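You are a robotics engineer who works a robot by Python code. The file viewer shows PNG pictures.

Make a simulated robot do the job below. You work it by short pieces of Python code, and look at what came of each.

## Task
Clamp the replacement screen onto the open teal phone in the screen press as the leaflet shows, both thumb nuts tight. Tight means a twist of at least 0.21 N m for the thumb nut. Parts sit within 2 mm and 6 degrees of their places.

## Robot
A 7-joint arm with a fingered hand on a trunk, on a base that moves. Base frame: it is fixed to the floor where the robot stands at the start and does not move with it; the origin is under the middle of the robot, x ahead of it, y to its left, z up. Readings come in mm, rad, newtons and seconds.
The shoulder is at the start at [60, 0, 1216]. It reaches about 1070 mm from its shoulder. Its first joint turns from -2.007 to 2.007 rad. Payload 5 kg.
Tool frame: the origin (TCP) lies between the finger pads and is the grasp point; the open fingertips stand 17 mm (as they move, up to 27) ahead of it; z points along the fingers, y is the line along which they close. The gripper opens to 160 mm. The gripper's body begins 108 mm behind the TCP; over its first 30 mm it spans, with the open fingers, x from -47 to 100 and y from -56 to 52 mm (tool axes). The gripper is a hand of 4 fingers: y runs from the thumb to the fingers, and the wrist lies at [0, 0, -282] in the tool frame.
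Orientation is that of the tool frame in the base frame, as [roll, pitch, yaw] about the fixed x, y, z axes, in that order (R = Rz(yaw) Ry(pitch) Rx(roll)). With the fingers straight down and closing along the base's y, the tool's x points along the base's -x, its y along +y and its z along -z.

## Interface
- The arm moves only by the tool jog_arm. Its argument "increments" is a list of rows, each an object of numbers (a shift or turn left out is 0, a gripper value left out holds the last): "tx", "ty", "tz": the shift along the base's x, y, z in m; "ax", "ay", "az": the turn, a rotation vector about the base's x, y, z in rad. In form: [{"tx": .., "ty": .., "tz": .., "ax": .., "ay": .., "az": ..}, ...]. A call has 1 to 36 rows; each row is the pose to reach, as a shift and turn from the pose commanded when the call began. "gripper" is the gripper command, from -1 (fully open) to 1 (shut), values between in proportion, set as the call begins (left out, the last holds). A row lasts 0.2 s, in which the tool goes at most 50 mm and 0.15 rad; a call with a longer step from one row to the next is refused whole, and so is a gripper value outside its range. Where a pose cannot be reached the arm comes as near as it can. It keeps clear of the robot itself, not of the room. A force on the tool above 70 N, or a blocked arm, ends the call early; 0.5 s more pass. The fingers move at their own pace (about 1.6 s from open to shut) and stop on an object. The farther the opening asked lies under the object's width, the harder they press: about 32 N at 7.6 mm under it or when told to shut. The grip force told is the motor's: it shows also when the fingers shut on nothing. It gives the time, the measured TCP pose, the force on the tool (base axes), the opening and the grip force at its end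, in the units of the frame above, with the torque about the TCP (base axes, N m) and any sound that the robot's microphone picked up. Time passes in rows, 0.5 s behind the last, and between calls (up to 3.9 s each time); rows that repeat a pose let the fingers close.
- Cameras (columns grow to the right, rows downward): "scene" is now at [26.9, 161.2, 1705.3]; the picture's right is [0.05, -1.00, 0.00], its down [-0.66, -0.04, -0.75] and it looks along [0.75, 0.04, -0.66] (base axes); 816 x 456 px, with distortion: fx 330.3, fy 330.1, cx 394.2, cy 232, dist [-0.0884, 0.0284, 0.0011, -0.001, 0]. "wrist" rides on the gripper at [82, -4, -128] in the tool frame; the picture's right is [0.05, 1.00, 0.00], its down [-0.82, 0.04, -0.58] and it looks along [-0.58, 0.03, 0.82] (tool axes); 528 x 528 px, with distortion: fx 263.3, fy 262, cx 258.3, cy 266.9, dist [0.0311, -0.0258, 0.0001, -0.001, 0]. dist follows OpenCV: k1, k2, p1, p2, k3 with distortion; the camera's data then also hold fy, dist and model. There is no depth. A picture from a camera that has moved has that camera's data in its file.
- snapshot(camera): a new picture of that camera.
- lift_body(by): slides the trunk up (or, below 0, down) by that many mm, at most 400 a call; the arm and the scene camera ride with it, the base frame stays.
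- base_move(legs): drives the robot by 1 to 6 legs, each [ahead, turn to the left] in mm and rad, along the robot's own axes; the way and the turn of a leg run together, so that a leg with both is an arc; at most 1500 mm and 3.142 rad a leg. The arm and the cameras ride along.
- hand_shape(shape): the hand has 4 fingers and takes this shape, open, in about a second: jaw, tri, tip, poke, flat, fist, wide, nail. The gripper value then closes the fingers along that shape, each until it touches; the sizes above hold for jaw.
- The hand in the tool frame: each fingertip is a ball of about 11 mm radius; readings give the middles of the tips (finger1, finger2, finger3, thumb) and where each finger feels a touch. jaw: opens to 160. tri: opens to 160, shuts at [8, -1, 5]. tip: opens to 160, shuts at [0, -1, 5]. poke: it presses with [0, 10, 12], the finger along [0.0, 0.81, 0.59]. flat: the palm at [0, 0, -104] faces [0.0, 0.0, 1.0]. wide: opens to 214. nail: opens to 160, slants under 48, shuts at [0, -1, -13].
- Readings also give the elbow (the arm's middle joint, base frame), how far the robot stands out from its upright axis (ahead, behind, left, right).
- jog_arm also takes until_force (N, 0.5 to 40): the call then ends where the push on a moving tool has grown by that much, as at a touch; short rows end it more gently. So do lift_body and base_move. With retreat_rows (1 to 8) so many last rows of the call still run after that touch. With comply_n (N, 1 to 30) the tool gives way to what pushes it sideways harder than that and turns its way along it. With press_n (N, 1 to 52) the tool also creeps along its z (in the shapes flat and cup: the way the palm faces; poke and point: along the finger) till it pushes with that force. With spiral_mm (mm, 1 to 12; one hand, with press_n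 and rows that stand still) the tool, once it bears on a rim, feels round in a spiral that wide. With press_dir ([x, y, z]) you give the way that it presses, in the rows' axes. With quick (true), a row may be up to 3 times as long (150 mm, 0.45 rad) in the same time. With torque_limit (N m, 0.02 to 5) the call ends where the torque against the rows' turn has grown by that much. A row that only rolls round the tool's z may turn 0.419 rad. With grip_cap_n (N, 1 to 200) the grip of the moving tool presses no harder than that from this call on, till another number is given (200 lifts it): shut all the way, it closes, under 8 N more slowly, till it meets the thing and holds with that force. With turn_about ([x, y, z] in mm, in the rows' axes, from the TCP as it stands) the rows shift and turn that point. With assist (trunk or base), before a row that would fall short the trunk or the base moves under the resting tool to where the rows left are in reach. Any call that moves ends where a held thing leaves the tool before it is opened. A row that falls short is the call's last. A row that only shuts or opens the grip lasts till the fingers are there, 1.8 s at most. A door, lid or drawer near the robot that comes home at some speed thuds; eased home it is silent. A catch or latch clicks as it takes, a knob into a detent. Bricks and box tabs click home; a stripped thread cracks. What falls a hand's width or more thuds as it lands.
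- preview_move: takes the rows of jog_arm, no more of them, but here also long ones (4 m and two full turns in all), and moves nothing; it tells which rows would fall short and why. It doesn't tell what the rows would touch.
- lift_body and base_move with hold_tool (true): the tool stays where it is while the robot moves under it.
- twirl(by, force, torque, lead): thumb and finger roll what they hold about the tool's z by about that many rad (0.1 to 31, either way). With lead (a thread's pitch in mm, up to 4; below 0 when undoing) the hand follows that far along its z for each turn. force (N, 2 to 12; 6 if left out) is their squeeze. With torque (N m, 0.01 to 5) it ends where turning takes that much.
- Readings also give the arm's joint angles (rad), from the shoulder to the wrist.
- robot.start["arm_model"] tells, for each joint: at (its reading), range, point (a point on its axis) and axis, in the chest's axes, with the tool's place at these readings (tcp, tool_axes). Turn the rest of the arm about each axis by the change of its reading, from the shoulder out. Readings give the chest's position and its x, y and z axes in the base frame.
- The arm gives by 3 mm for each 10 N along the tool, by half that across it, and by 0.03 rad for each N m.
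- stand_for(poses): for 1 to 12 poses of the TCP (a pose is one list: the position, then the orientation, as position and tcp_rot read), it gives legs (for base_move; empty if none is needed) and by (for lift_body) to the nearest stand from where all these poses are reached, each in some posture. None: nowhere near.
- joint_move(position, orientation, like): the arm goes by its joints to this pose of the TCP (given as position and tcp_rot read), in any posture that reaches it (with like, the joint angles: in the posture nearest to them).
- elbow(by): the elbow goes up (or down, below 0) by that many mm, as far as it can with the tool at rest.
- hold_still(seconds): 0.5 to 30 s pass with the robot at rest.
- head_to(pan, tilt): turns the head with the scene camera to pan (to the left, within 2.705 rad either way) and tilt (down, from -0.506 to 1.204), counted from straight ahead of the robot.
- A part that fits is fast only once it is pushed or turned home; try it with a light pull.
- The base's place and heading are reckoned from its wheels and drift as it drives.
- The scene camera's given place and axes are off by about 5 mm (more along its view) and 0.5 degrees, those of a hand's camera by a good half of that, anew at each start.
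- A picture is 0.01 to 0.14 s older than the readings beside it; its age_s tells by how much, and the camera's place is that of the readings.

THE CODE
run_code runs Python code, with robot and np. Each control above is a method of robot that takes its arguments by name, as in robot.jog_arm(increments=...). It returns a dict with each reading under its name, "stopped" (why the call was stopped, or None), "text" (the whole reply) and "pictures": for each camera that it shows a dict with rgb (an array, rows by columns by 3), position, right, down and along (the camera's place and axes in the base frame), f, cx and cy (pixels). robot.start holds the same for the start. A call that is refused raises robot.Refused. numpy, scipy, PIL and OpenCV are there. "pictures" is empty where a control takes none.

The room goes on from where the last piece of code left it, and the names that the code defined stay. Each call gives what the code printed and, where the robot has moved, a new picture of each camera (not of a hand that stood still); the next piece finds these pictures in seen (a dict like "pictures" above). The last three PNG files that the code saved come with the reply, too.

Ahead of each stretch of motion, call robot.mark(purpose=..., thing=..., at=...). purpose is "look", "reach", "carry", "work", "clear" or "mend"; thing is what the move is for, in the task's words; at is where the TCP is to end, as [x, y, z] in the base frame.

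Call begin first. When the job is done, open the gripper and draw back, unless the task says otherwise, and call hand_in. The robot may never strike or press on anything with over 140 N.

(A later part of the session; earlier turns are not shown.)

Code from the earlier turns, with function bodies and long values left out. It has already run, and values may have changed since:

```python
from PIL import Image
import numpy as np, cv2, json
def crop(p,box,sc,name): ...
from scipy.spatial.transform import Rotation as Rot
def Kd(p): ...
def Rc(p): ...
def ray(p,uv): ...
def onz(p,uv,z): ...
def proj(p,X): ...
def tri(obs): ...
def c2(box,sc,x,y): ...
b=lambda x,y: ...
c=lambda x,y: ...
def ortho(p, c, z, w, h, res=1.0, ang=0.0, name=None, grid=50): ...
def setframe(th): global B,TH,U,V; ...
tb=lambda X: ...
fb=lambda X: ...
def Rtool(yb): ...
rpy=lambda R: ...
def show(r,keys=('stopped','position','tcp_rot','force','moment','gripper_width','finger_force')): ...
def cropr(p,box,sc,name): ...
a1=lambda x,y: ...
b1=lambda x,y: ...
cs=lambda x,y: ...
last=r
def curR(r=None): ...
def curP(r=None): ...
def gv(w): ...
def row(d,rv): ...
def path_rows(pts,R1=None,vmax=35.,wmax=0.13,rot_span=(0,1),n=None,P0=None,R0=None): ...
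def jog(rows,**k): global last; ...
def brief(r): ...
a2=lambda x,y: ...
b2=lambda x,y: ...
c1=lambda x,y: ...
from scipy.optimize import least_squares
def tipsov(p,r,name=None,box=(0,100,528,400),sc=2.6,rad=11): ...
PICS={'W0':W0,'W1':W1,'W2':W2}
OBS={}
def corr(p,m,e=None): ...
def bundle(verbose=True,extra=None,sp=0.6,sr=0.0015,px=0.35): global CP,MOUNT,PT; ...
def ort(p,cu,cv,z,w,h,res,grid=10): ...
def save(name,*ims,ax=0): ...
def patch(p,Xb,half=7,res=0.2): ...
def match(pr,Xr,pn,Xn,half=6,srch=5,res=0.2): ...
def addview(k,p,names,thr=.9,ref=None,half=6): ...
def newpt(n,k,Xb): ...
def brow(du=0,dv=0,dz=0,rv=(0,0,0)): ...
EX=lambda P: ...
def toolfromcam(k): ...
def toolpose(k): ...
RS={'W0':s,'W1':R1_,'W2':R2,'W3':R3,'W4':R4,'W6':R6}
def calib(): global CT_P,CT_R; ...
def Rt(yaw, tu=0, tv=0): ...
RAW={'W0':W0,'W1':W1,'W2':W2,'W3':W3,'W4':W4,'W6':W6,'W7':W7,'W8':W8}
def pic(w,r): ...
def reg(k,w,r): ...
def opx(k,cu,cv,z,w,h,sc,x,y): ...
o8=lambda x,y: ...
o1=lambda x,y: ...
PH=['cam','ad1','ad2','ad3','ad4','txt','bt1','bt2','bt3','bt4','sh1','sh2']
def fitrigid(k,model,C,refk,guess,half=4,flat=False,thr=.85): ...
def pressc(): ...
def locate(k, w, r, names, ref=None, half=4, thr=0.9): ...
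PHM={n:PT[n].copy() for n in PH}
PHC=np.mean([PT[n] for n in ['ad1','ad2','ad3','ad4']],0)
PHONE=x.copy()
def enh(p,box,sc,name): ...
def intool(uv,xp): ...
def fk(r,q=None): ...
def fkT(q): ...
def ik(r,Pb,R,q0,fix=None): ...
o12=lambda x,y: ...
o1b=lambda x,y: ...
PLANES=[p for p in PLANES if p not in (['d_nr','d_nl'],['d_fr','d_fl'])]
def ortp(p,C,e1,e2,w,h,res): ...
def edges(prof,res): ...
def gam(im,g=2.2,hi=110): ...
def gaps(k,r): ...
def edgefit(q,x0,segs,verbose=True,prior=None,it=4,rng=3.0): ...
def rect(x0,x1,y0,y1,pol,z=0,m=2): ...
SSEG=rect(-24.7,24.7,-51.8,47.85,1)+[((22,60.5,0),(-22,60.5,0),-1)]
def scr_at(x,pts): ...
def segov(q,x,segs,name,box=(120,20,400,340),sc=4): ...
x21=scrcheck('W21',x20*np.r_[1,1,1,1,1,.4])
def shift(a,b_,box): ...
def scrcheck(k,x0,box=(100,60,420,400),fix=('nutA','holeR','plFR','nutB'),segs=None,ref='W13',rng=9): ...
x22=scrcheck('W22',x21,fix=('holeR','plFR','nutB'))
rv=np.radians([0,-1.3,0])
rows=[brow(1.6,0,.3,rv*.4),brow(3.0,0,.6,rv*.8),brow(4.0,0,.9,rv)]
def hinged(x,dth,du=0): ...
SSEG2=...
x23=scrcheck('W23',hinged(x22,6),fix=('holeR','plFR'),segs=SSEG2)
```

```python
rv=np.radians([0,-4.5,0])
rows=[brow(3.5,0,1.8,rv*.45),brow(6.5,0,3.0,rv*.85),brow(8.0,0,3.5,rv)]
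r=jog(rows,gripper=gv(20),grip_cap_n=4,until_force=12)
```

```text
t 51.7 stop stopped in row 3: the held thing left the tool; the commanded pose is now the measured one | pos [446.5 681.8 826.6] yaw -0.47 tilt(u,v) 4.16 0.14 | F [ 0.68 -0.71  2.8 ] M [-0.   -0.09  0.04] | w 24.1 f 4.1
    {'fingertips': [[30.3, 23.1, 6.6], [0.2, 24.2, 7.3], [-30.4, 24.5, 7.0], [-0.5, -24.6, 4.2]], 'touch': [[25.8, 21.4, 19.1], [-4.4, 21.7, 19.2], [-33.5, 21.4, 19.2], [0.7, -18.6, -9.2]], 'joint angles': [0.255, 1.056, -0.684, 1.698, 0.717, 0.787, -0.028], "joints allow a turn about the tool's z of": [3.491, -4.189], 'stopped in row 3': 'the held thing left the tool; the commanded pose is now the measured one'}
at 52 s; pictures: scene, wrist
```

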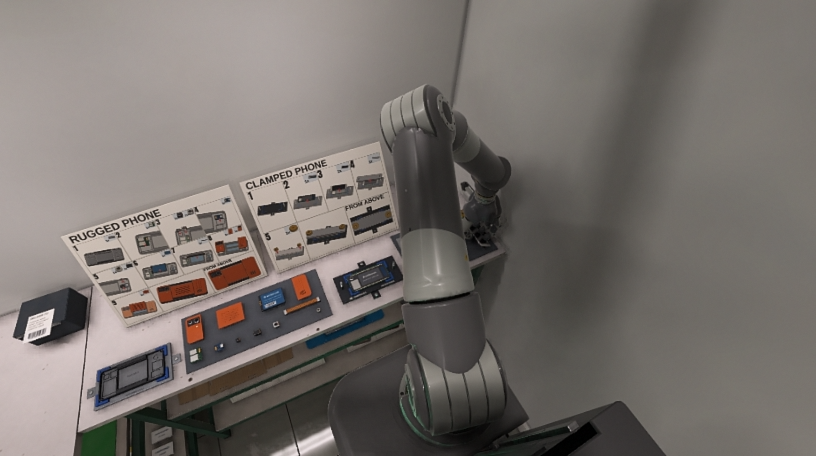

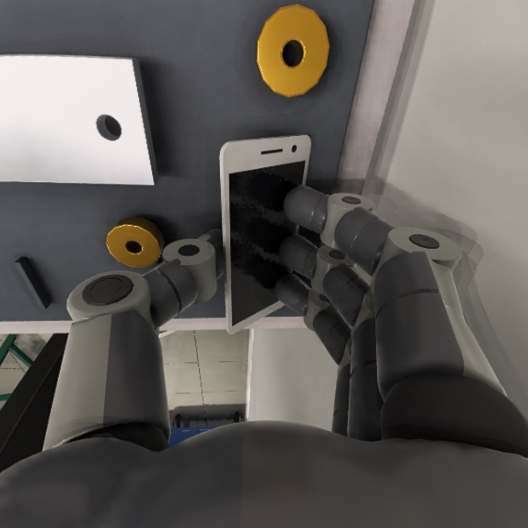

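```python
SSEG3=[((-22,-51.8,0),(5,-51.8,0),1),((22,47.85,0),(-22,47.85,0),1),((-24.7,45,0),(-24.7,-49,0),1),((22,60.5,0),(-22,60.5,0),-1)]
x24=scrcheck('W24',hinged(x23,12,1),fix=('holeR','plFR'),segs=SSEG3)
```

```text
W24 ['holeR', 'plFR'] shift [-0.52  0.23  0.51] rms 0.13 TCP [446.18 681.93 827.57] read [446.5 681.8 826.6]
TCP [446.18 681.93 827.57] yaw/tilt [-0.37  4.17  0.08] knuckle [511.16 712.41 886.29]
n 144 med px 0.11 centre [450.73 684.54 824.14] x axis [0.8262, 0.0021, -0.5633] y axis [0.0008, 1.0, 0.0049]
theta 34.28748034372355 hinge [[471.753584344226, 629.6121682274239, 805.5057613979122], [471.84510019824256, 739.6107967430593, 806.0473789084504]]
  tip [469.89 712.09 822.72] in screen axes [16.69 27.56  9.5 ]
  tip [470.85 681.99 822.04] in screen axes [17.79 -2.55  9.62]
  tip [470.93 651.38 822.31] in screen axes [ 17.65 -33.15  10.02]
  tip [421.95 681.6  821.59] in screen axes [-22.35  -2.98 -18.31]
at 52 s; pictures: a.png
```

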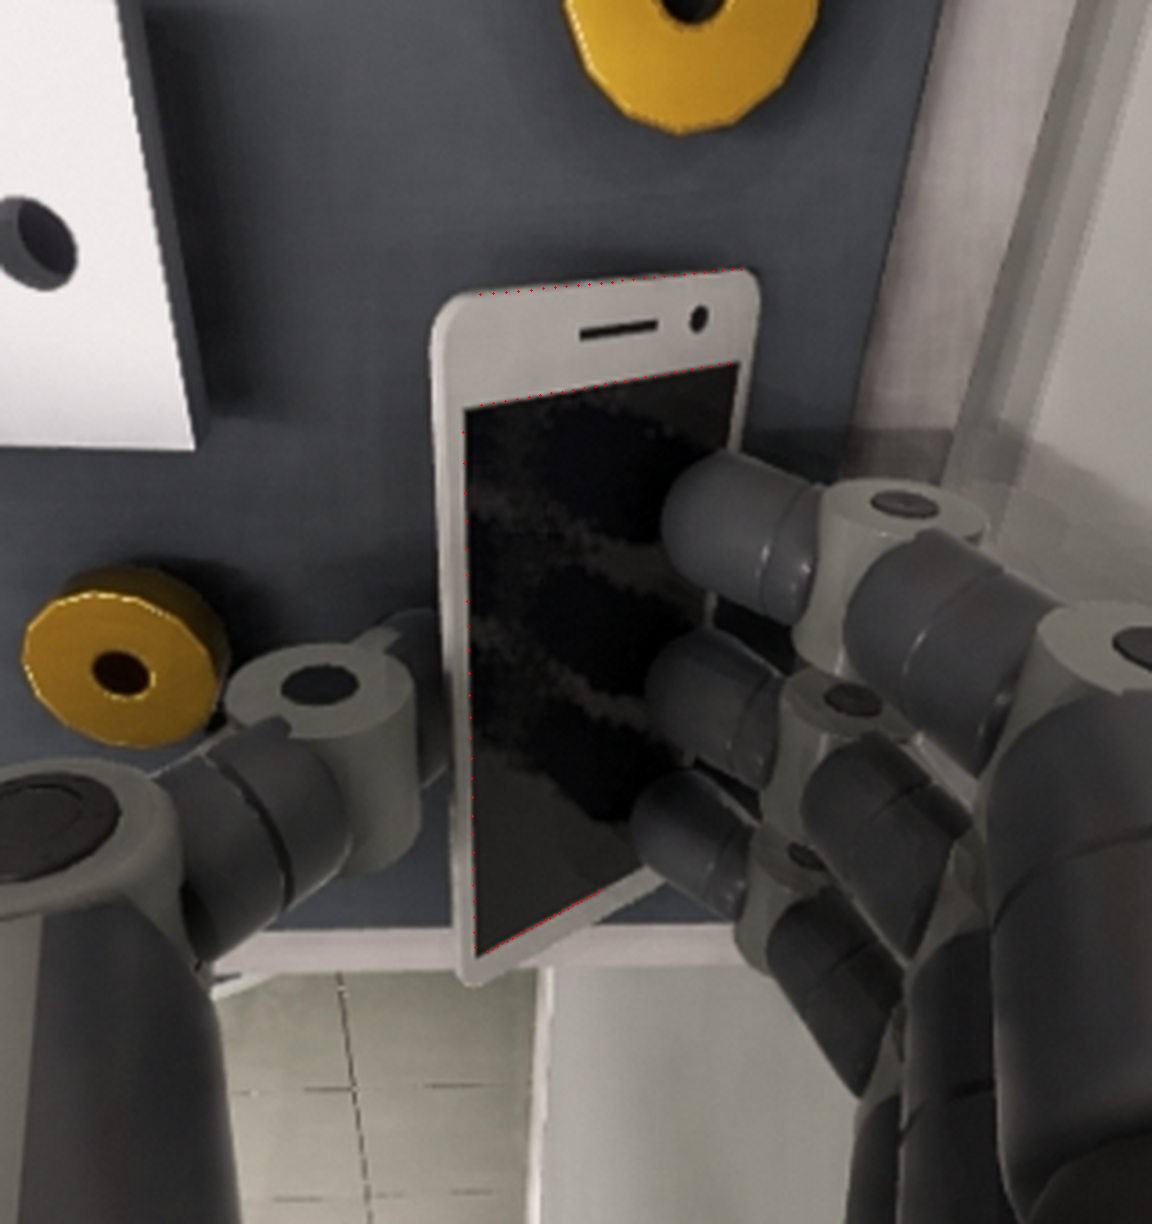

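```python
def goto(Pb,R,n,off=None,**k):
    # straight, eased move from the measured pose
    return jog(path_rows([Pb],R,n=n),**k)
tgt=np.array([455.0,682.5,847.6]);Rg=Rt(-.1,25,0)
rows=path_rows([tgt],Rg,n=9);print(robot.preview_move(increments=rows)['text'])
r=jog(rows)
if r['stopped'] and 'held' in r['stopped']:
    r=goto(tgt,Rg,8)
```

```text
every row is in reach
fingertips at the last pose, as now bent (base frame): [[840.0, -170.0, 850.0], [813.0, -182.0, 850.0], [785.0, -193.0, 851.0], [796.0, -140.0, 833.0]]
t 52.9 stop stopped in row 4: the held thing left the tool; the commanded pose is now the measured one | pos [446.19 682.36 829.8 ] yaw -0.31 tilt(u,v) 7.63 0.13 | F [ 1.29 -0.53  0.1 ] M [-0.02  0.05  0.  ] | w 21.1 f 4.3
    {'fingertips': [[30.1, 21.6, 5.4], [-0.5, 20.2, 5.8], [-30.8, 21.2, 5.5], [0.5, -22.3, 4.0]], 'touch': [None, [-4.6, 16.8, 16.9], None, None], 'joint angles': [0.211, 1.045, -0.698, 1.74, 0.752, 0.705, 0.0], "joints allow a turn about the tool's z of": [3.491, -4.363], 'stopped in row 4': 'the held thing left the tool; the commanded pose is now the measured one'}
t 54.1 stop stopped in row 4: the held thing left the tool; the commanded pose is now the measured one | pos [447.84 681.89 832.9 ] yaw -0.17 tilt(u,v) 10.97 -0.03 | F [-0.15 -0.37 -1.2 ] M [-0.02 -0.01  0.01] | w 19.8 f 0.0
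    {'fingertips': [[30.2, 19.8, 7.3], [0.1, 21.7, 6.7], [-29.5, 19.8, 6.4], [0.5, -22.3, 4.0]], 'joint angles': [0.173, 1.04, -0.714, 1.772, 0.778, 0.637, 0.026], "joints allow a turn about the tool's z of": [3.491, -4.363], 'stopped in row 4': 'the held thing left the tool; the commanded pose is now the measured one'}
at 54 s; pictures: scene, wrist
```

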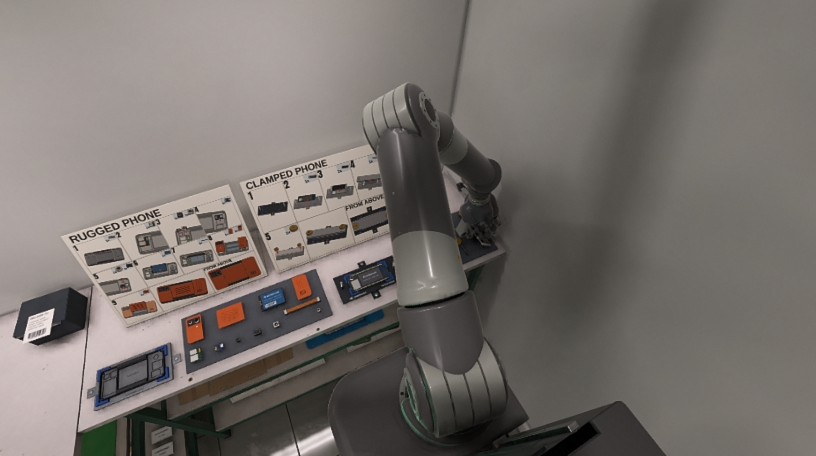

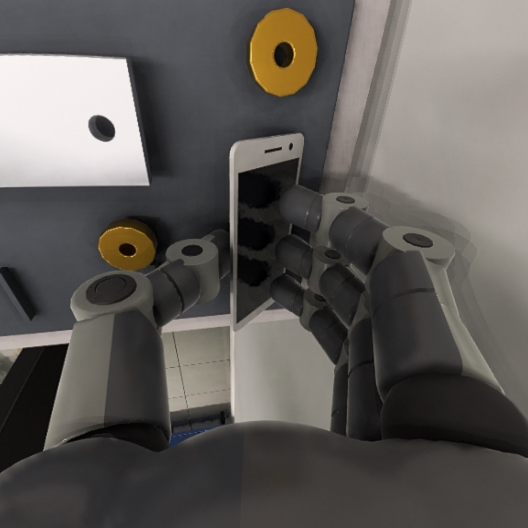

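```python
x25=scrcheck('W25',hinged(x24,16,0),fix=('holeR','plFR'),segs=SSEG3,rng=12)
```

```text
W25 ['holeR', 'plFR'] shift [0.13 0.26 0.21] rms 0.12 TCP [447.77 682.21 833.55] read [447.84 681.89 832.9 ]
TCP [447.77 682.21 833.55] yaw/tilt [-0.15 11.02 -0.06] knuckle [504.13 713.1  899.3 ]
n 66 med px 0.08 centre [462.46 684.73 819.43] x axis [0.7839, -0.0107, -0.6208] y axis [0.0188, 0.9998, 0.0065]
theta 38.37197928032614 hinge [[481.1335343631, 629.5031950247633, 799.2563356983572], [483.2049405419008, 739.48135021657, 799.973731718205]]
  tip [468.68 712.35 830.15] in screen axes [-2.08 27.8  11.8 ]
  tip [470.35 682.25 831.12] in screen axes [-1.05 -2.26 14.11]
  tip [468.35 652.65 831.07] in screen axes [ -2.27 -31.89  13.32]
  tip [426.65 682.77 825.37] in screen axes [-31.74  -2.6  -17.54]
at 54 s; pictures: a.png
```

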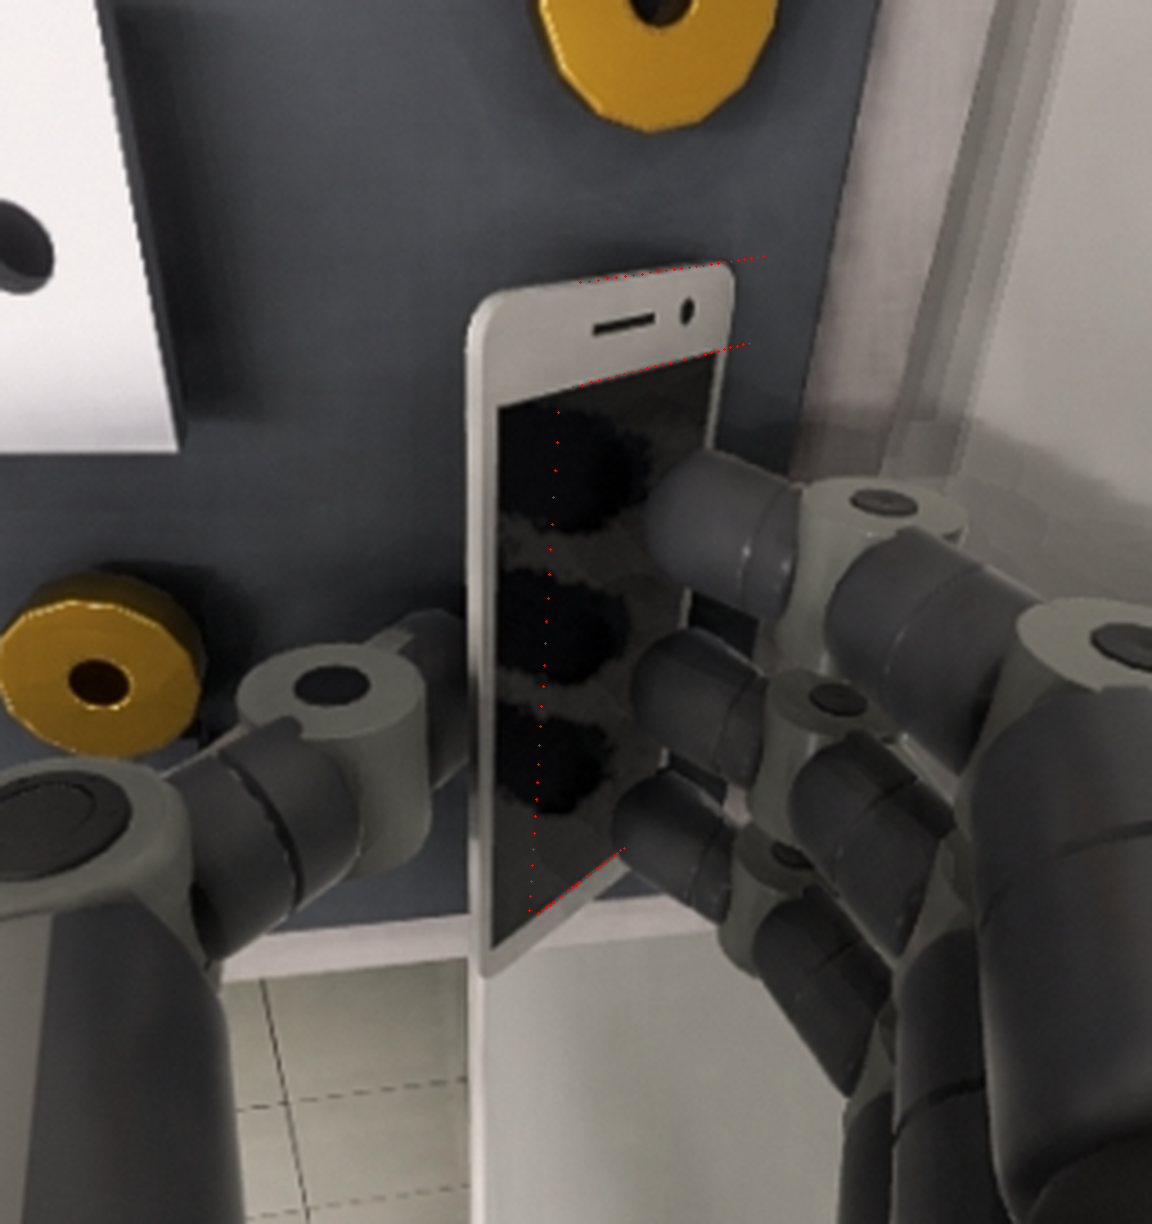

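```python
x25=edgefit(CP['W25'],hinged(x24,4,2),SSEG3,it=6,rng=6);H=scr_at(x25,[27.75,0,-3.3]);print(H)
if abs(H[2]-805.7)<1.5:
    P=np.array([H[0]-42*np.cos(np.radians(65))+1.45,682.5,805.5+42*np.sin(np.radians(65))+.7]);th=P-22.5*np.array([.906,0,.423])
    tgt=th+[21.1-1.7,0,9.85+3.6];print(tgt)
    r=goto(tgt,Rg,7)
```

```text
n 131 med px 0.10 centre [453.88 684.55 825.7 ] x axis [0.786, -0.0044, -0.6183] y axis [0.0104, 0.9999, 0.0061]
[473.65 684.47 805.95]
[456.37 682.5  848.2 ]
t 55.9 stop None | pos [455.95 682.66 848.9 ] yaw -0.42 tilt(u,v) 24.18 0.14 | F [-0.09  0.04  0.  ] M [ 0.    0.   -0.03] | w 20.0 f 0.2
    {'fingertips': [[30.2, 19.8, 7.3], [0.1, 21.7, 6.7], [-29.5, 19.8, 6.4], [-0.4, -22.8, 4.0]], 'joint angles': [0.016, 1.044, -0.771, 1.89, 0.909, 0.342, 0.14], "joints allow a turn about the tool's z of": [3.316, -4.887]}
at 56 s; pictures: scene, wrist
```

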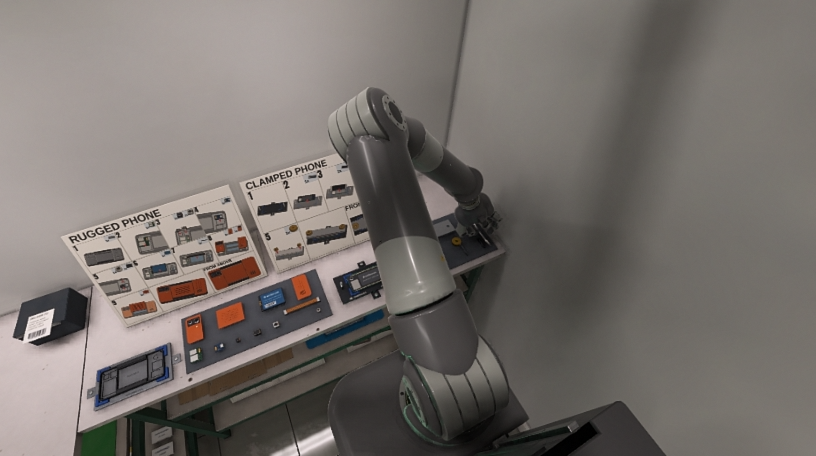

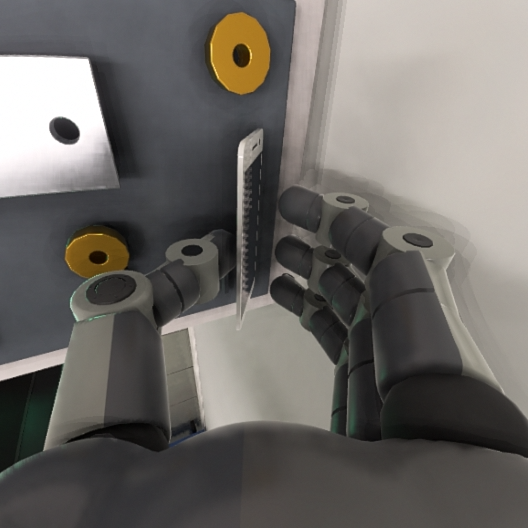

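```python
W26=seen['wrist'];R26=last;locate('W26',W26,R26,['holeR','plFR'],'W13')
crop(W26,(200,115,310,345),5.5,'a.png')
robot.mark(purpose='reach',thing='replacement screen',at=[float(x) for x in curP()])
r=jog([brow()]*5,gripper=1.0,grip_cap_n=10)
```

```text
W26 ['holeR', 'plFR'] shift [ 1.3   0.18 -0.08] rms 0.14 TCP [457.19 682.64 848.85] read [455.95 682.66 848.9 ]
t 57.6 stop None | pos [455.81 682.61 848.9 ] yaw -0.47 tilt(u,v) 24.18 0.24 | F [0.22 0.02 0.  ] M [ 0.03 -0.   -0.02] | w 0.0 f 9.4
    {'mean force': [-0.09, -0.01, 0.18], 'fingertips': [[29.8, 7.4, 7.0], [0.2, 9.9, 6.4], [-29.7, 10.9, 5.1], [-0.2, -12.4, 3.5]], 'touch': [[29.8, -0.4, 7.7], [-0.6, 0.8, 6.6], [-30.4, 1.6, 6.0], [-0.6, -1.5, 4.6]], 'joint angles': [0.016, 1.044, -0.77, 1.89, 0.911, 0.34, 0.14], "joints allow a turn about the tool's z of": [3.316, -4.887]}
at 58 s; pictures: scene, wrist, a.png
```

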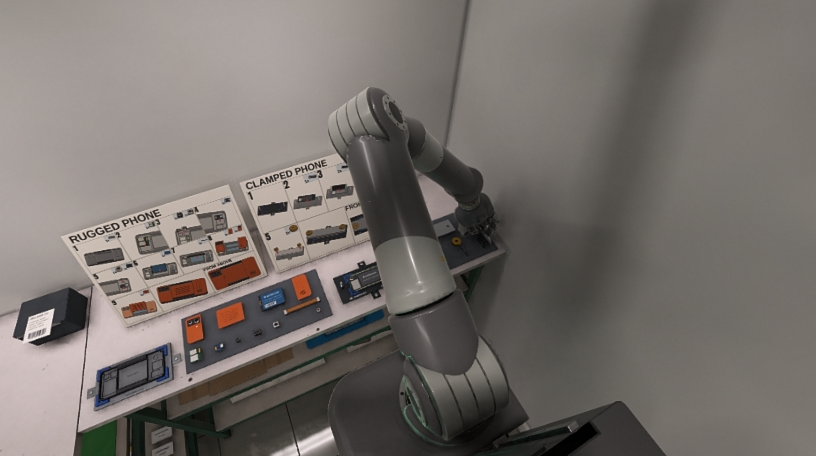

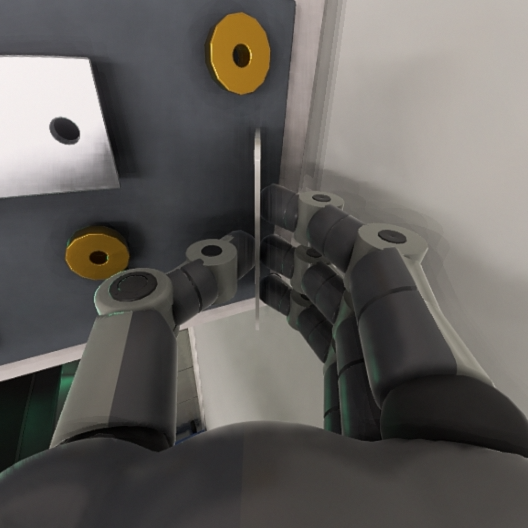

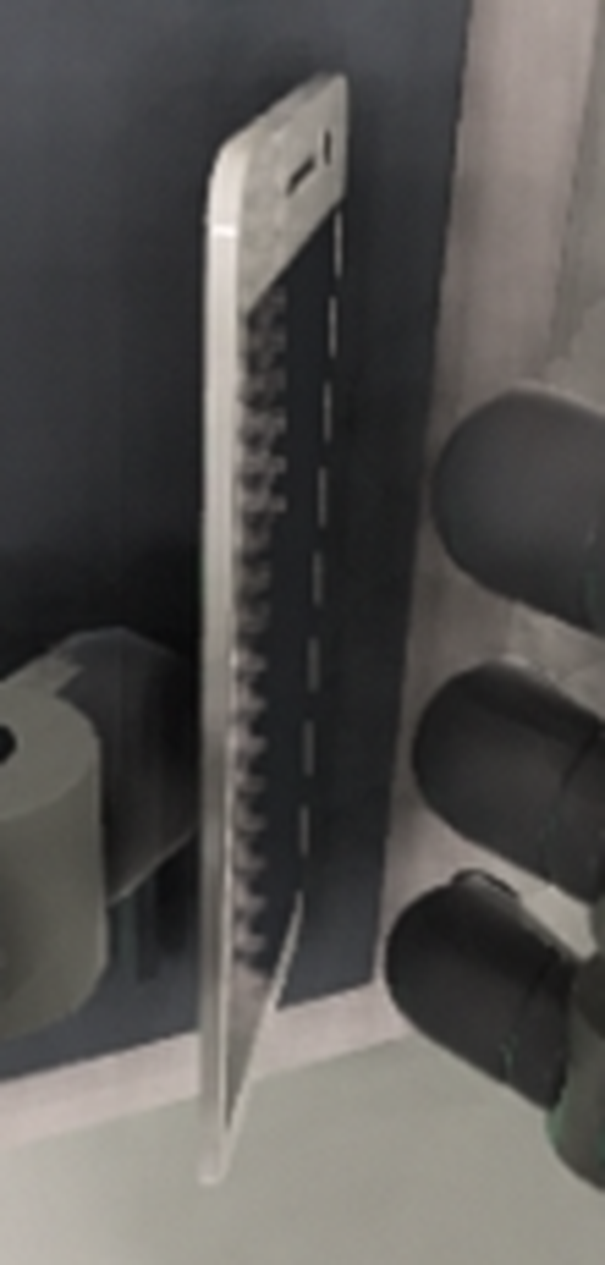

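```python
W27=seen['wrist'];R27=last;locate('W27',W27,R27,['holeR','plFR'],'W13')
def zoom(p,box,sc,step=5,hi=None):
    a=p['rgb'] if hi is None else gam(p['rgb'].astype(float),hi=hi)
    im=Image.fromarray(a).crop(box);im=np.array(im.resize((im.width*sc,im.height*sc),Image.BICUBIC))
    for x_ in range(-(-box[0]//step)*step,box[2],step):
        X=int((x_+.5-box[0])*sc);cv2.line(im,(X,0),(X,6),(255,0,0),1);cv2.putText(im,str(x_),(X-12,18),0,.38,(255,0,0),1)
    for y_ in range(-(-box[1]//step)*step,box[3],step):
        Y=int((y_+.5-box[1])*sc);cv2.line(im,(0,Y),(6,Y),(255,0,0),1);cv2.putText(im,str(y_),(8,Y+4),0,.38,(255,0,0),1)
    return im
save('a.png',zoom(W27,(243,118,273,178),16),zoom(W27,(243,282,273,342),16),ax=1)
G=W27['rgb'].mean(2)
for y_ in (130,135,140,150,165,180,200,230,260,290,300,320):print(y_,G[y_,251:264].astype(int))
P27,RT27=toolpose('W27');print(P27)
```

```text
W27 ['holeR', 'plFR'] shift [ 1.39  0.22 -0.08] rms 0.11 TCP [457.12 682.62 848.85] read [455.81 682.61 848.9 ]
130 [53 53 53 51 65 83 82 83 85 63 53 51 52]
135 [ 45  46  45  58  98 120 118 120 121  72  44  44  44]
140 [ 43  43  44  83 144 140 139 141 142  99  45  40  41]
150 [ 44  41  63 143 204 200 198 200 204 128  41  33  37]
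165 [ 42  41  40 101 199 196 193 198 198  97  32  31  33]
180 [ 35  31  33  84 178 172 171 173 174  78  26  25  27]
200 [ 30  29  26  71 156 154 152 155 151  51  19  24  19]
230 [18 17 17 38 87 94 94 95 84 34 23 25 25]
260 [28 35 39 46 59 61 61 63 47 20 14  9  9]
290 [63 62 61 62 74 77 78 82 51 23 18 13 13]
300 [159 159 159 155 130 104 104 106 145 142  99  41  15]
320 [141 140 140 140 139 137 136 137 139 139 141 143 139]
[457.12 682.62 848.85]
at 58 s; pictures: a.png
```

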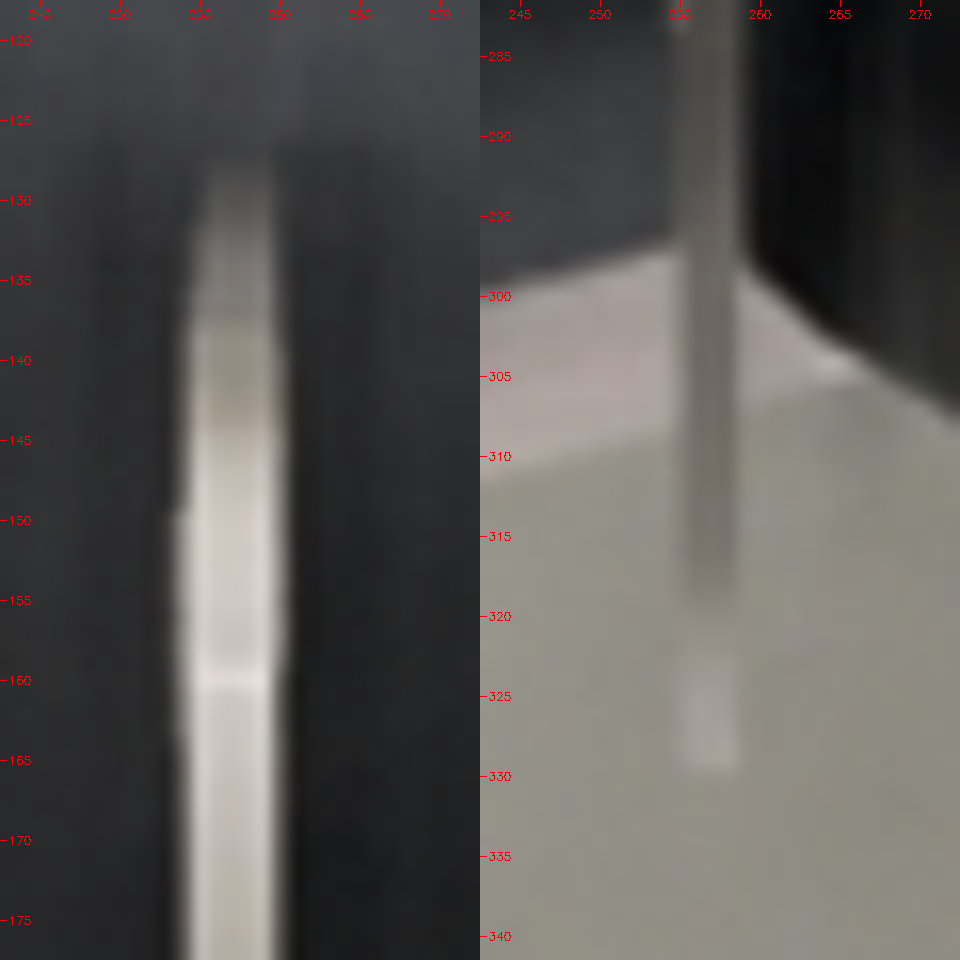

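```python
TS=2.6
def outline(z,rc=5.5,n=14):
    P=[]
    for (cx_,cy_,a0) in [(27.75-rc,60.5-rc,0),(-27.75+rc,60.5-rc,90),(-27.75+rc,-60.5+rc,180),(27.75-rc,-60.5+rc,270)]:
        a=np.radians(a0+np.linspace(0,90,n));P+=list(np.c_[cx_+rc*np.cos(a),cy_+rc*np.sin(a),np.full(n,z)])
    return np.array(P)
def fit_edgeon(q,x0,top,bot,cols,extra):
    O=outline(-TS/2);Ue=np.linspace([-27.75,55,-TS/2],[-27.75,-55,-TS/2],40)
    def f(x):
        uv=proj(q,fb(scr_at(x,O)));i=uv[:,1].argmin();j=uv[:,1].argmax();ue=proj(q,fb(scr_at(x,Ue)))
        e=[(uv[i,1]-top[1])/.4,(uv[i,0]-top[0])/.2,(uv[j,1]-bot[1])/.4,(uv[j,0]-bot[0])/.3]+[(np.interp(y_,ue[:,1],ue[:,0])-x_)/.15 for x_,y_ in cols]
        return np.r_[e,extra(x)]
    o=least_squares(f,x0,x_scale=[1,1,1,.01,.01,.01]);print('res',o.fun.round(1));return o.x
def onmat(x):
    h=scr_at(x,[[27.75,-55,-TS],[27.75,55,-TS]]);return [(h[0,2]-805.8)/.4,(h[1,2]-806.4)/.5,(x[1]-684.55)/.6]
x27=fit_edgeon(CP['W27'],hinged(x25,27,0),(257.2,127.2),(257.0,329.6),[(256.95,165),(256.95,180),(256.85,200),(256.85,230),(256.6,300)],onmat)
Rs=Rot.from_rotvec(x27[3:]).as_matrix();print(x27[:3],Rs.T.round(4).tolist(),scr_at(x27,[[27.75,-55,-TS],[27.75,55,-TS]]))
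Rtb=B@RT27   # tool axes in bench
IH_R=Rtb.T@Rs;IH_P=Rtb.T@(x27[:3]-P27);print('in hand',IH_P,IH_R.T.round(4).tolist())
# target: lower back edge just inside the phone's far rim, screen at 65 deg
PYAW=np.radians(-.54)
def scr_target(theta,hv,hz,du=0.):
    t=np.radians(theta);Rz=Rot.from_rotvec([0,0,PYAW]).as_matrix()
    Rs=Rz@np.array([[0,np.cos(t),-np.sin(t)],[-1,0,0],[0,np.sin(t),np.cos(t)]]).T
    H=np.array([PHONE[0],PHONE[1],0])+Rz@[du,hv,0]+[0,0,hz];C=H-Rs@[27.75,0,-TS]
    Rt_=Rs@IH_R.T;return C-Rt_@IH_P,B.T@Rt_
Pg,Rg=scr_target(65,26.8,830);print(Pg,tb(Rg.T))
rows=path_rows([[447,682.6,895],[400,684,925],[130,690,925],[Pg[0],Pg[1],900],Pg],Rg,vmax=35,rot_span=(.15,.85))
print(len(rows),robot.preview_move(increments=rows)['text'])
```

```text
res [-0.2  0.  -0.1 -1.2 -0.1 -0.2  0.3 -0.   0.7  0.2 -0.  -0.7]
[465.67 684.12 832.41] [[0.4184, 0.0234, -0.9079], [-0.0456, 0.999, 0.0048], [0.9071, 0.0394, 0.4191]] [[477.43 629.72 805.86]
 [472.42 739.61 806.39]]
in hand [ 1.43  0.79 18.52] [[0.0198, -0.0043, 0.9998], [0.9988, -0.0449, -0.0199], [0.045, 0.999, 0.0034]]
[ 63.95 694.09 872.66] [[-1.    0.06  0.  ]
 [ 0.05  0.9   0.43]
 [ 0.02  0.43 -0.9 ]]
22 every row is in reach
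fingertips at the last pose, as now bent (base frame): [[666.0, 237.0, 869.0], [677.0, 209.0, 871.0], [688.0, 181.0, 872.0], [658.0, 202.0, 864.0]]
at 58 s; pictures: scene, wrist
```

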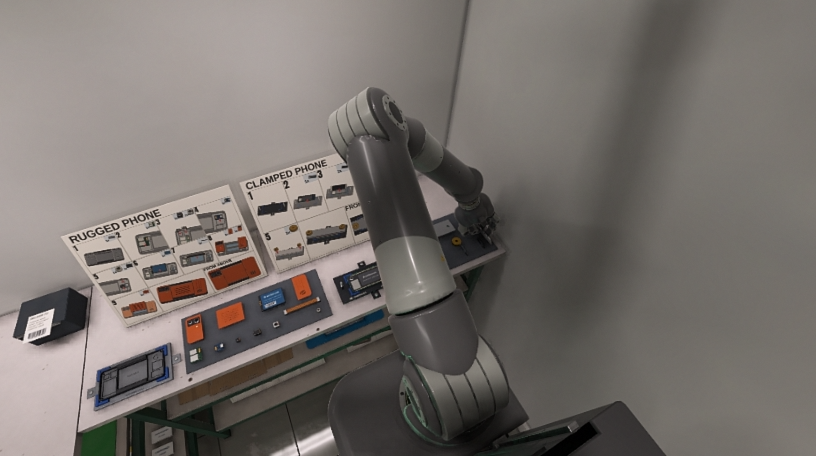

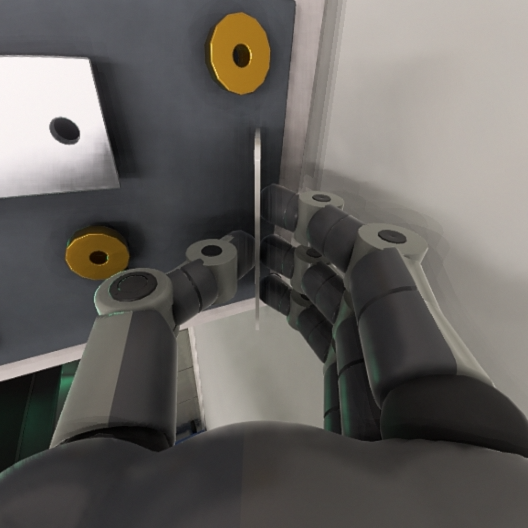

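```python
robot.mark(purpose='carry',thing='replacement screen',at=[float(x) for x in fb(Pg-[0,0,12])])
r=jog(rows)
```

```text
t 62.5 stop None | pos [ 65.58 694.19 873.3 ] yaw 86.82 tilt(u,v) 1.79 24.16 | F [ 0.79 -0.44  0.  ] M [0.01 0.01 0.04] | w 0.0 f 9.6
    {'fingertips': [[30.5, 7.9, 5.7], [0.2, 9.9, 6.4], [-29.7, 10.9, 5.1], [-0.2, -12.4, 3.5]], 'touch': [[30.2, -1.1, 4.9], [-0.2, 0.3, 5.1], [-31.2, 2.7, 5.2], [1.3, -2.9, 4.7]], 'joint angles': [0.283, 0.592, 0.216, 2.506, 0.375, -0.459, -0.209], "joints allow a turn about the tool's z of": [4.189, -5.411]}
at 62 s; pictures: scene, wrist
```

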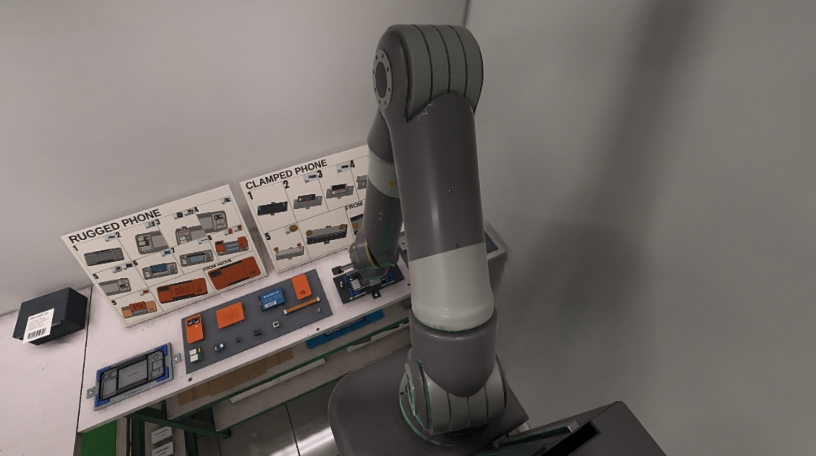

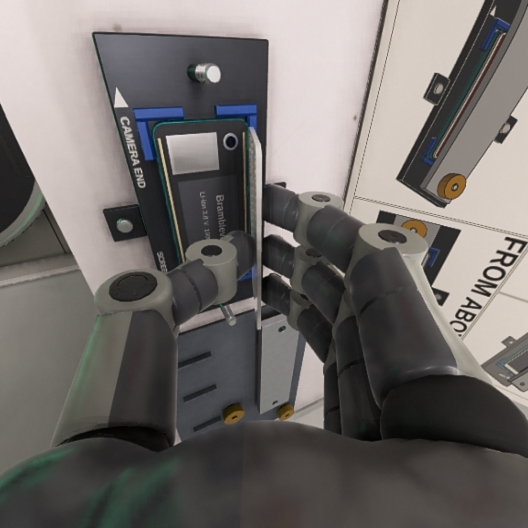

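```python
# add the seated phone's marks as fixed points
for n in ['cam','ad1','ad2','sh1','sh2','bt1','bt2','txt']:
    X=scr_at(PHONE,PHM[n]-PHC);newpt('p_'+n,'W11',X)
PFIX=['prFL','prBL','arrow','studL','gFL','gBL','ptxt','ptxt2','p_cam','p_ad2','p_sh1','p_sh2','p_bt2']
W28=seen['wrist'];R28=last;locate('W28',W28,R28,PFIX,'W11',thr=.88)
save('a.png',zoom(W28,(232,115,277,200),14),zoom(W28,(232,255,277,340),14),ax=1)
save('b.png',zoom(W28,(225,110,285,340),6,10))
P28,RT28=toolpose('W28');xg=np.r_[P28+B@RT28@IH_P,Rot.from_matrix(B@RT28@IH_R).as_rotvec()]
print(proj(CP['W28'],fb(scr_at(xg,[[27.75,58,-TS],[27.75,-58,-TS],[-27.75,58,-TS],[-27.75,-58,-TS]]))))
```

```text
W28 ['prFL', 'prBL', 'arrow', 'studL', 'gFL', 'gBL', 'ptxt', 'ptxt2', 'p_cam', 'p_ad2', 'p_sh1', 'p_sh2', 'p_bt2'] shift [-0.57  1.33  0.07] rms 0.42 TCP [ 64.94 695.81 873.43] read [ 65.58 694.19 873.3 ]
[[255.03 130.35]
 [255.41 279.85]
 [253.92 153.67]
 [254.75 330.52]]
at 62 s; pictures: a.png, b.png
```

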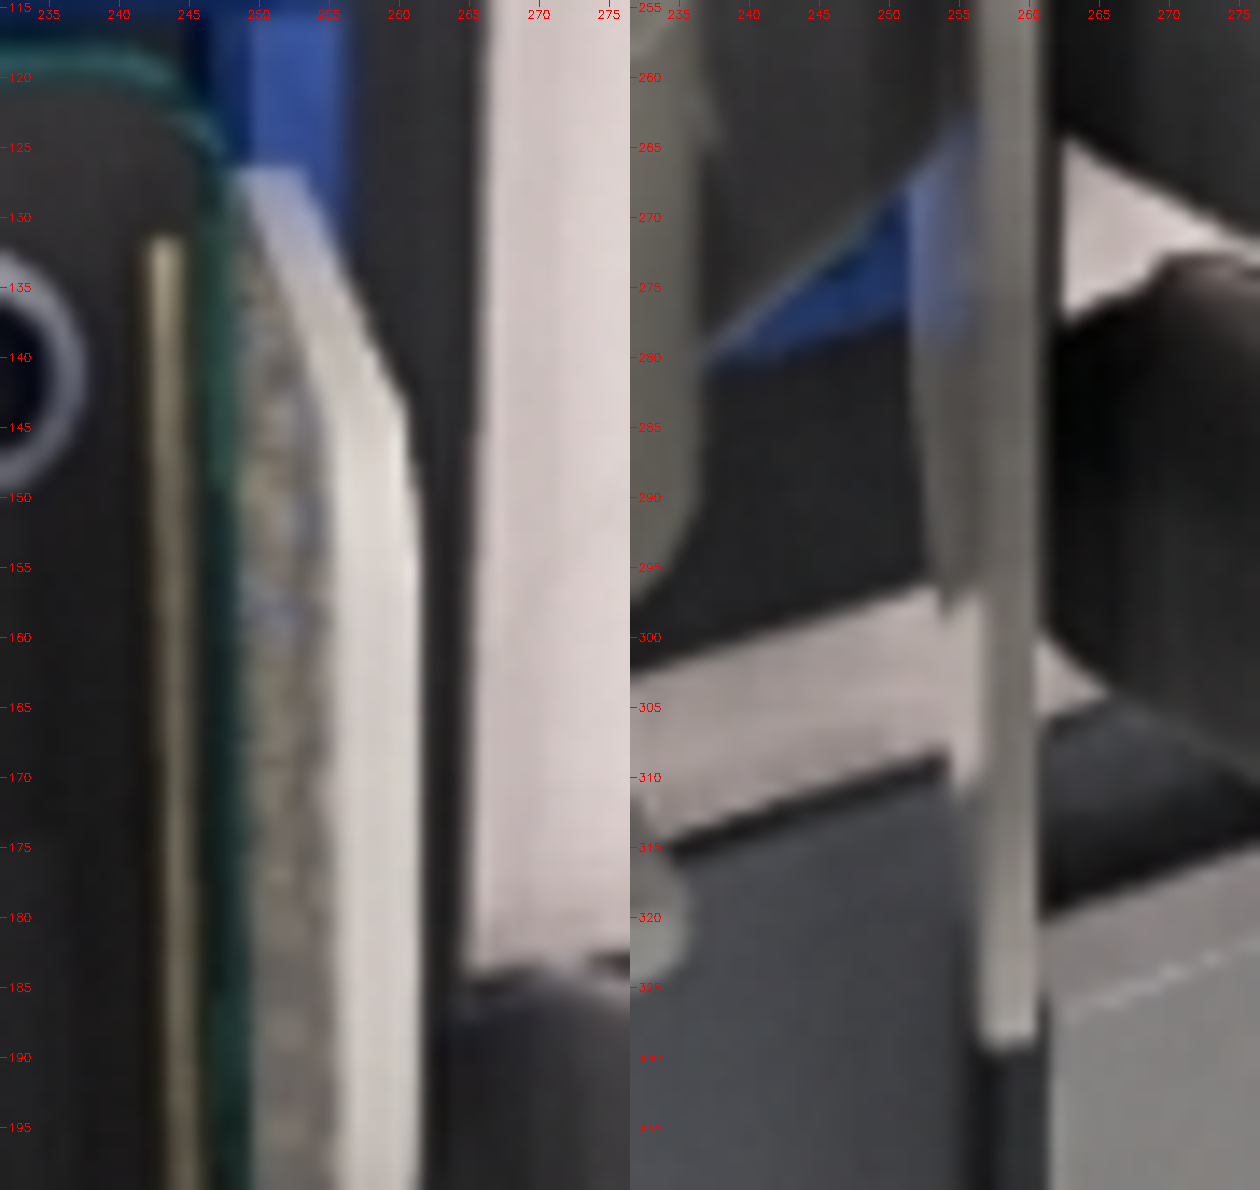

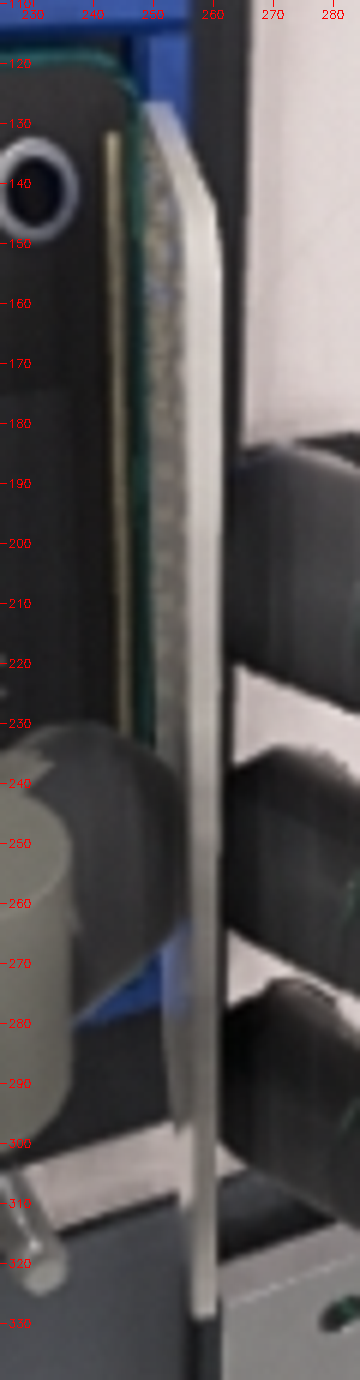

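```python
reg('W28',W28,R28)
addview('W28',PICS['W28'],PFIX,thr=.88,half=4,ref='W11')
for k in ('W27',):
    reg(k,RAW[k],R27);addview(k,PICS[k],['holeR','plFR','nutB'],thr=.88,half=4,ref='W13')
for n in [n for n in OBS if len(OBS[n])<2]: del OBS[n]
PLANES.append(['p_bt1','p_bt2','p_txt']) if False else None
if 'W13' in OBS['ear']: del OBS['ear']['W13']
bundle(False,sp=.7,sr=.0015,px=.3,extra=EX);calib()
PHM={n:PT[n].copy() for n in PH};PHC=np.mean([PT[n] for n in ['ad1','ad2','ad3','ad4']],0)
PHONE=fitrigid('W11',PHM,PHC,'W4',np.array([62.5,685,817.]));print('press',pressc(),PT['prFL'],[(n,PT[n].round(2).tolist()) for n in PFIX if n.startswith('p_')])
print('phone model yaw',np.degrees(np.arctan2(*(PT['ad3']+PT['ad4']-PT['ad1']-PT['ad2'])[[1,0]])))
P27,RT27=toolpose('W27')
x27=fit_edgeon(CP['W27'],x27,(257.2,127.2),(257.0,329.6),[(256.95,165),(256.95,180),(256.85,200),(256.85,230),(256.6,300)],onmat)
Rs=Rot.from_rotvec(x27[3:]).as_matrix();Rtb=B@RT27;IH_R=Rtb.T@Rs;IH_P=Rtb.T@(x27[:3]-P27);print('in hand',IH_P,IH_R.T.round(4).tolist())
P28,RT28=toolpose('W28');Rtb=B@RT28;xg=np.r_[P28+Rtb@IH_P,Rot.from_matrix(Rtb@IH_R).as_rotvec()]
pin=IH_R.T@(np.array([0,.3,5.3])-IH_P)
def ex28(x):
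    le=proj(CP['W28'],fb(scr_at(x,np.linspace([27.75,55,-TS],[27.75,-55,-TS],40))))
    e=[(np.interp(y_,le[:,1],le[:,0])-x_)/.3 for x_,y_ in [(248.6,150),(249.4,195),(251.6,275)]]
    pt=Rtb.T@(scr_at(x,pin)-P28);Rm=Rtb.T@Rot.from_rotvec(x[3:]).as_matrix()
    return np.r_[e,(pt-[0,.3,5.3])/[.25,.7,.4],(Rm[2,1]-IH_R[2,1])/.006]
x28=fit_edgeon(CP['W28'],xg,(250.7,126.5),(258.5,329.3),[(258.45,165),(258.5,195),(258.6,260),(258.6,320)],ex28)
Rs=Rot.from_rotvec(x28[3:]).as_matrix();print(P28,x28[:3],Rs.T.round(4).tolist(),'theta',np.degrees(np.arcsin(-Rs[2,0])),scr_at(x28,[[27.75,55,-TS],[27.75,-55,-TS]]))
IH_R=Rtb.T@Rs;IH_P=Rtb.T@(x28[:3]-P28);print('in hand',IH_P,IH_R.T.round(4).tolist())
save('a.png',ort(CP['W11'],62.8,685.3,PHONE[2]+1.2,140,76,1/9.5,5),ort(CP['W28'],62.8,685.3,PHONE[2]+1.2,140,76,1/9.5,5))
```

```text
W28 [('prFL', 0.98, [0.5, -1.5]), ('prBL', 0.99, [0.7, -1.5]), ('arrow', 0.99, [0.6, -1.3]), ('studL', 0.94, [0.6, -1.5]), ('gFL', 0.98, [0.6, -2.4]), ('gBL', 0.98, [0.6, -1.4]), ('ptxt', 0.97, [0.6, -1.2]), ('ptxt2', 0.98, [0.6, -1.3]), ('p_cam', 0.96, [0.7, -1.5]), ('p_ad2', 0.97, [0.6, -1.5]), ('p_sh1', 0.98, [0.5, -1.7]), ('p_sh2', 0.99, [0.6, -1.8]), ('p_bt2', 0.99, [0.6, -1.3])]
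W27 [('holeR', 0.91, [-1.5, -0.2]), ('plFR', 0.98, [-1.6, -0.3]), ('nutB', 'x', 0.61)]
cost 73.05385994217511 338 mount [ 0.87  0.03 -5.19] [0.19 0.14 0.06] +- [0.51 0.6  0.84] [0.06 0.09 0.1 ]
W11 n 12 centre [ 62.93 685.   816.47] rot [ 0.04  0.05 -0.03] rms px 0.10261134740732106
press [ 62.58 685.09 827.95] [-36.72 640.57 809.73] [('p_cam', [14.11, 702.51, 816.04]), ('p_ad2', [9.0, 659.77, 816.36]), ('p_sh1', [30.04, 663.64, 816.27]), ('p_sh2', [8.19, 694.08, 815.76]), ('p_bt2', [34.59, 665.37, 816.72])]
phone model yaw -0.5352021204222799
res [-0.8  0.2  1.2 -1.1 -0.2 -0.3  0.2 -0.   0.8 -0.9 -0.4 -0.7]
in hand [ 1.56  0.75 18.87] [[0.0225, -0.0039, 0.9997], [0.9987, -0.046, -0.0227], [0.0461, 0.9989, 0.0028]]
res [ 0.   0.   0.6 -0.1 -0.  -0.  -0.1  0.3 -0.2  0.7 -0.6  0.4 -0.3  0.6 -0.5]
[ 65.09 695.21 873.3 ] [ 64.01 702.8  855.71] [[0.0052, 0.3408, -0.9401], [-1.0, -0.0006, -0.0058], [-0.0025, 0.9401, 0.3408]] theta 70.07318185731937 [[  9.16 709.78 828.42]
 [119.16 709.85 829.05]]
in hand [ 1.64 -0.64 19.12] [[0.021, -0.0899, 0.9957], [0.9983, -0.0524, -0.0258], [0.0545, 0.9946, 0.0887]]
at 62 s; pictures: a.png
```

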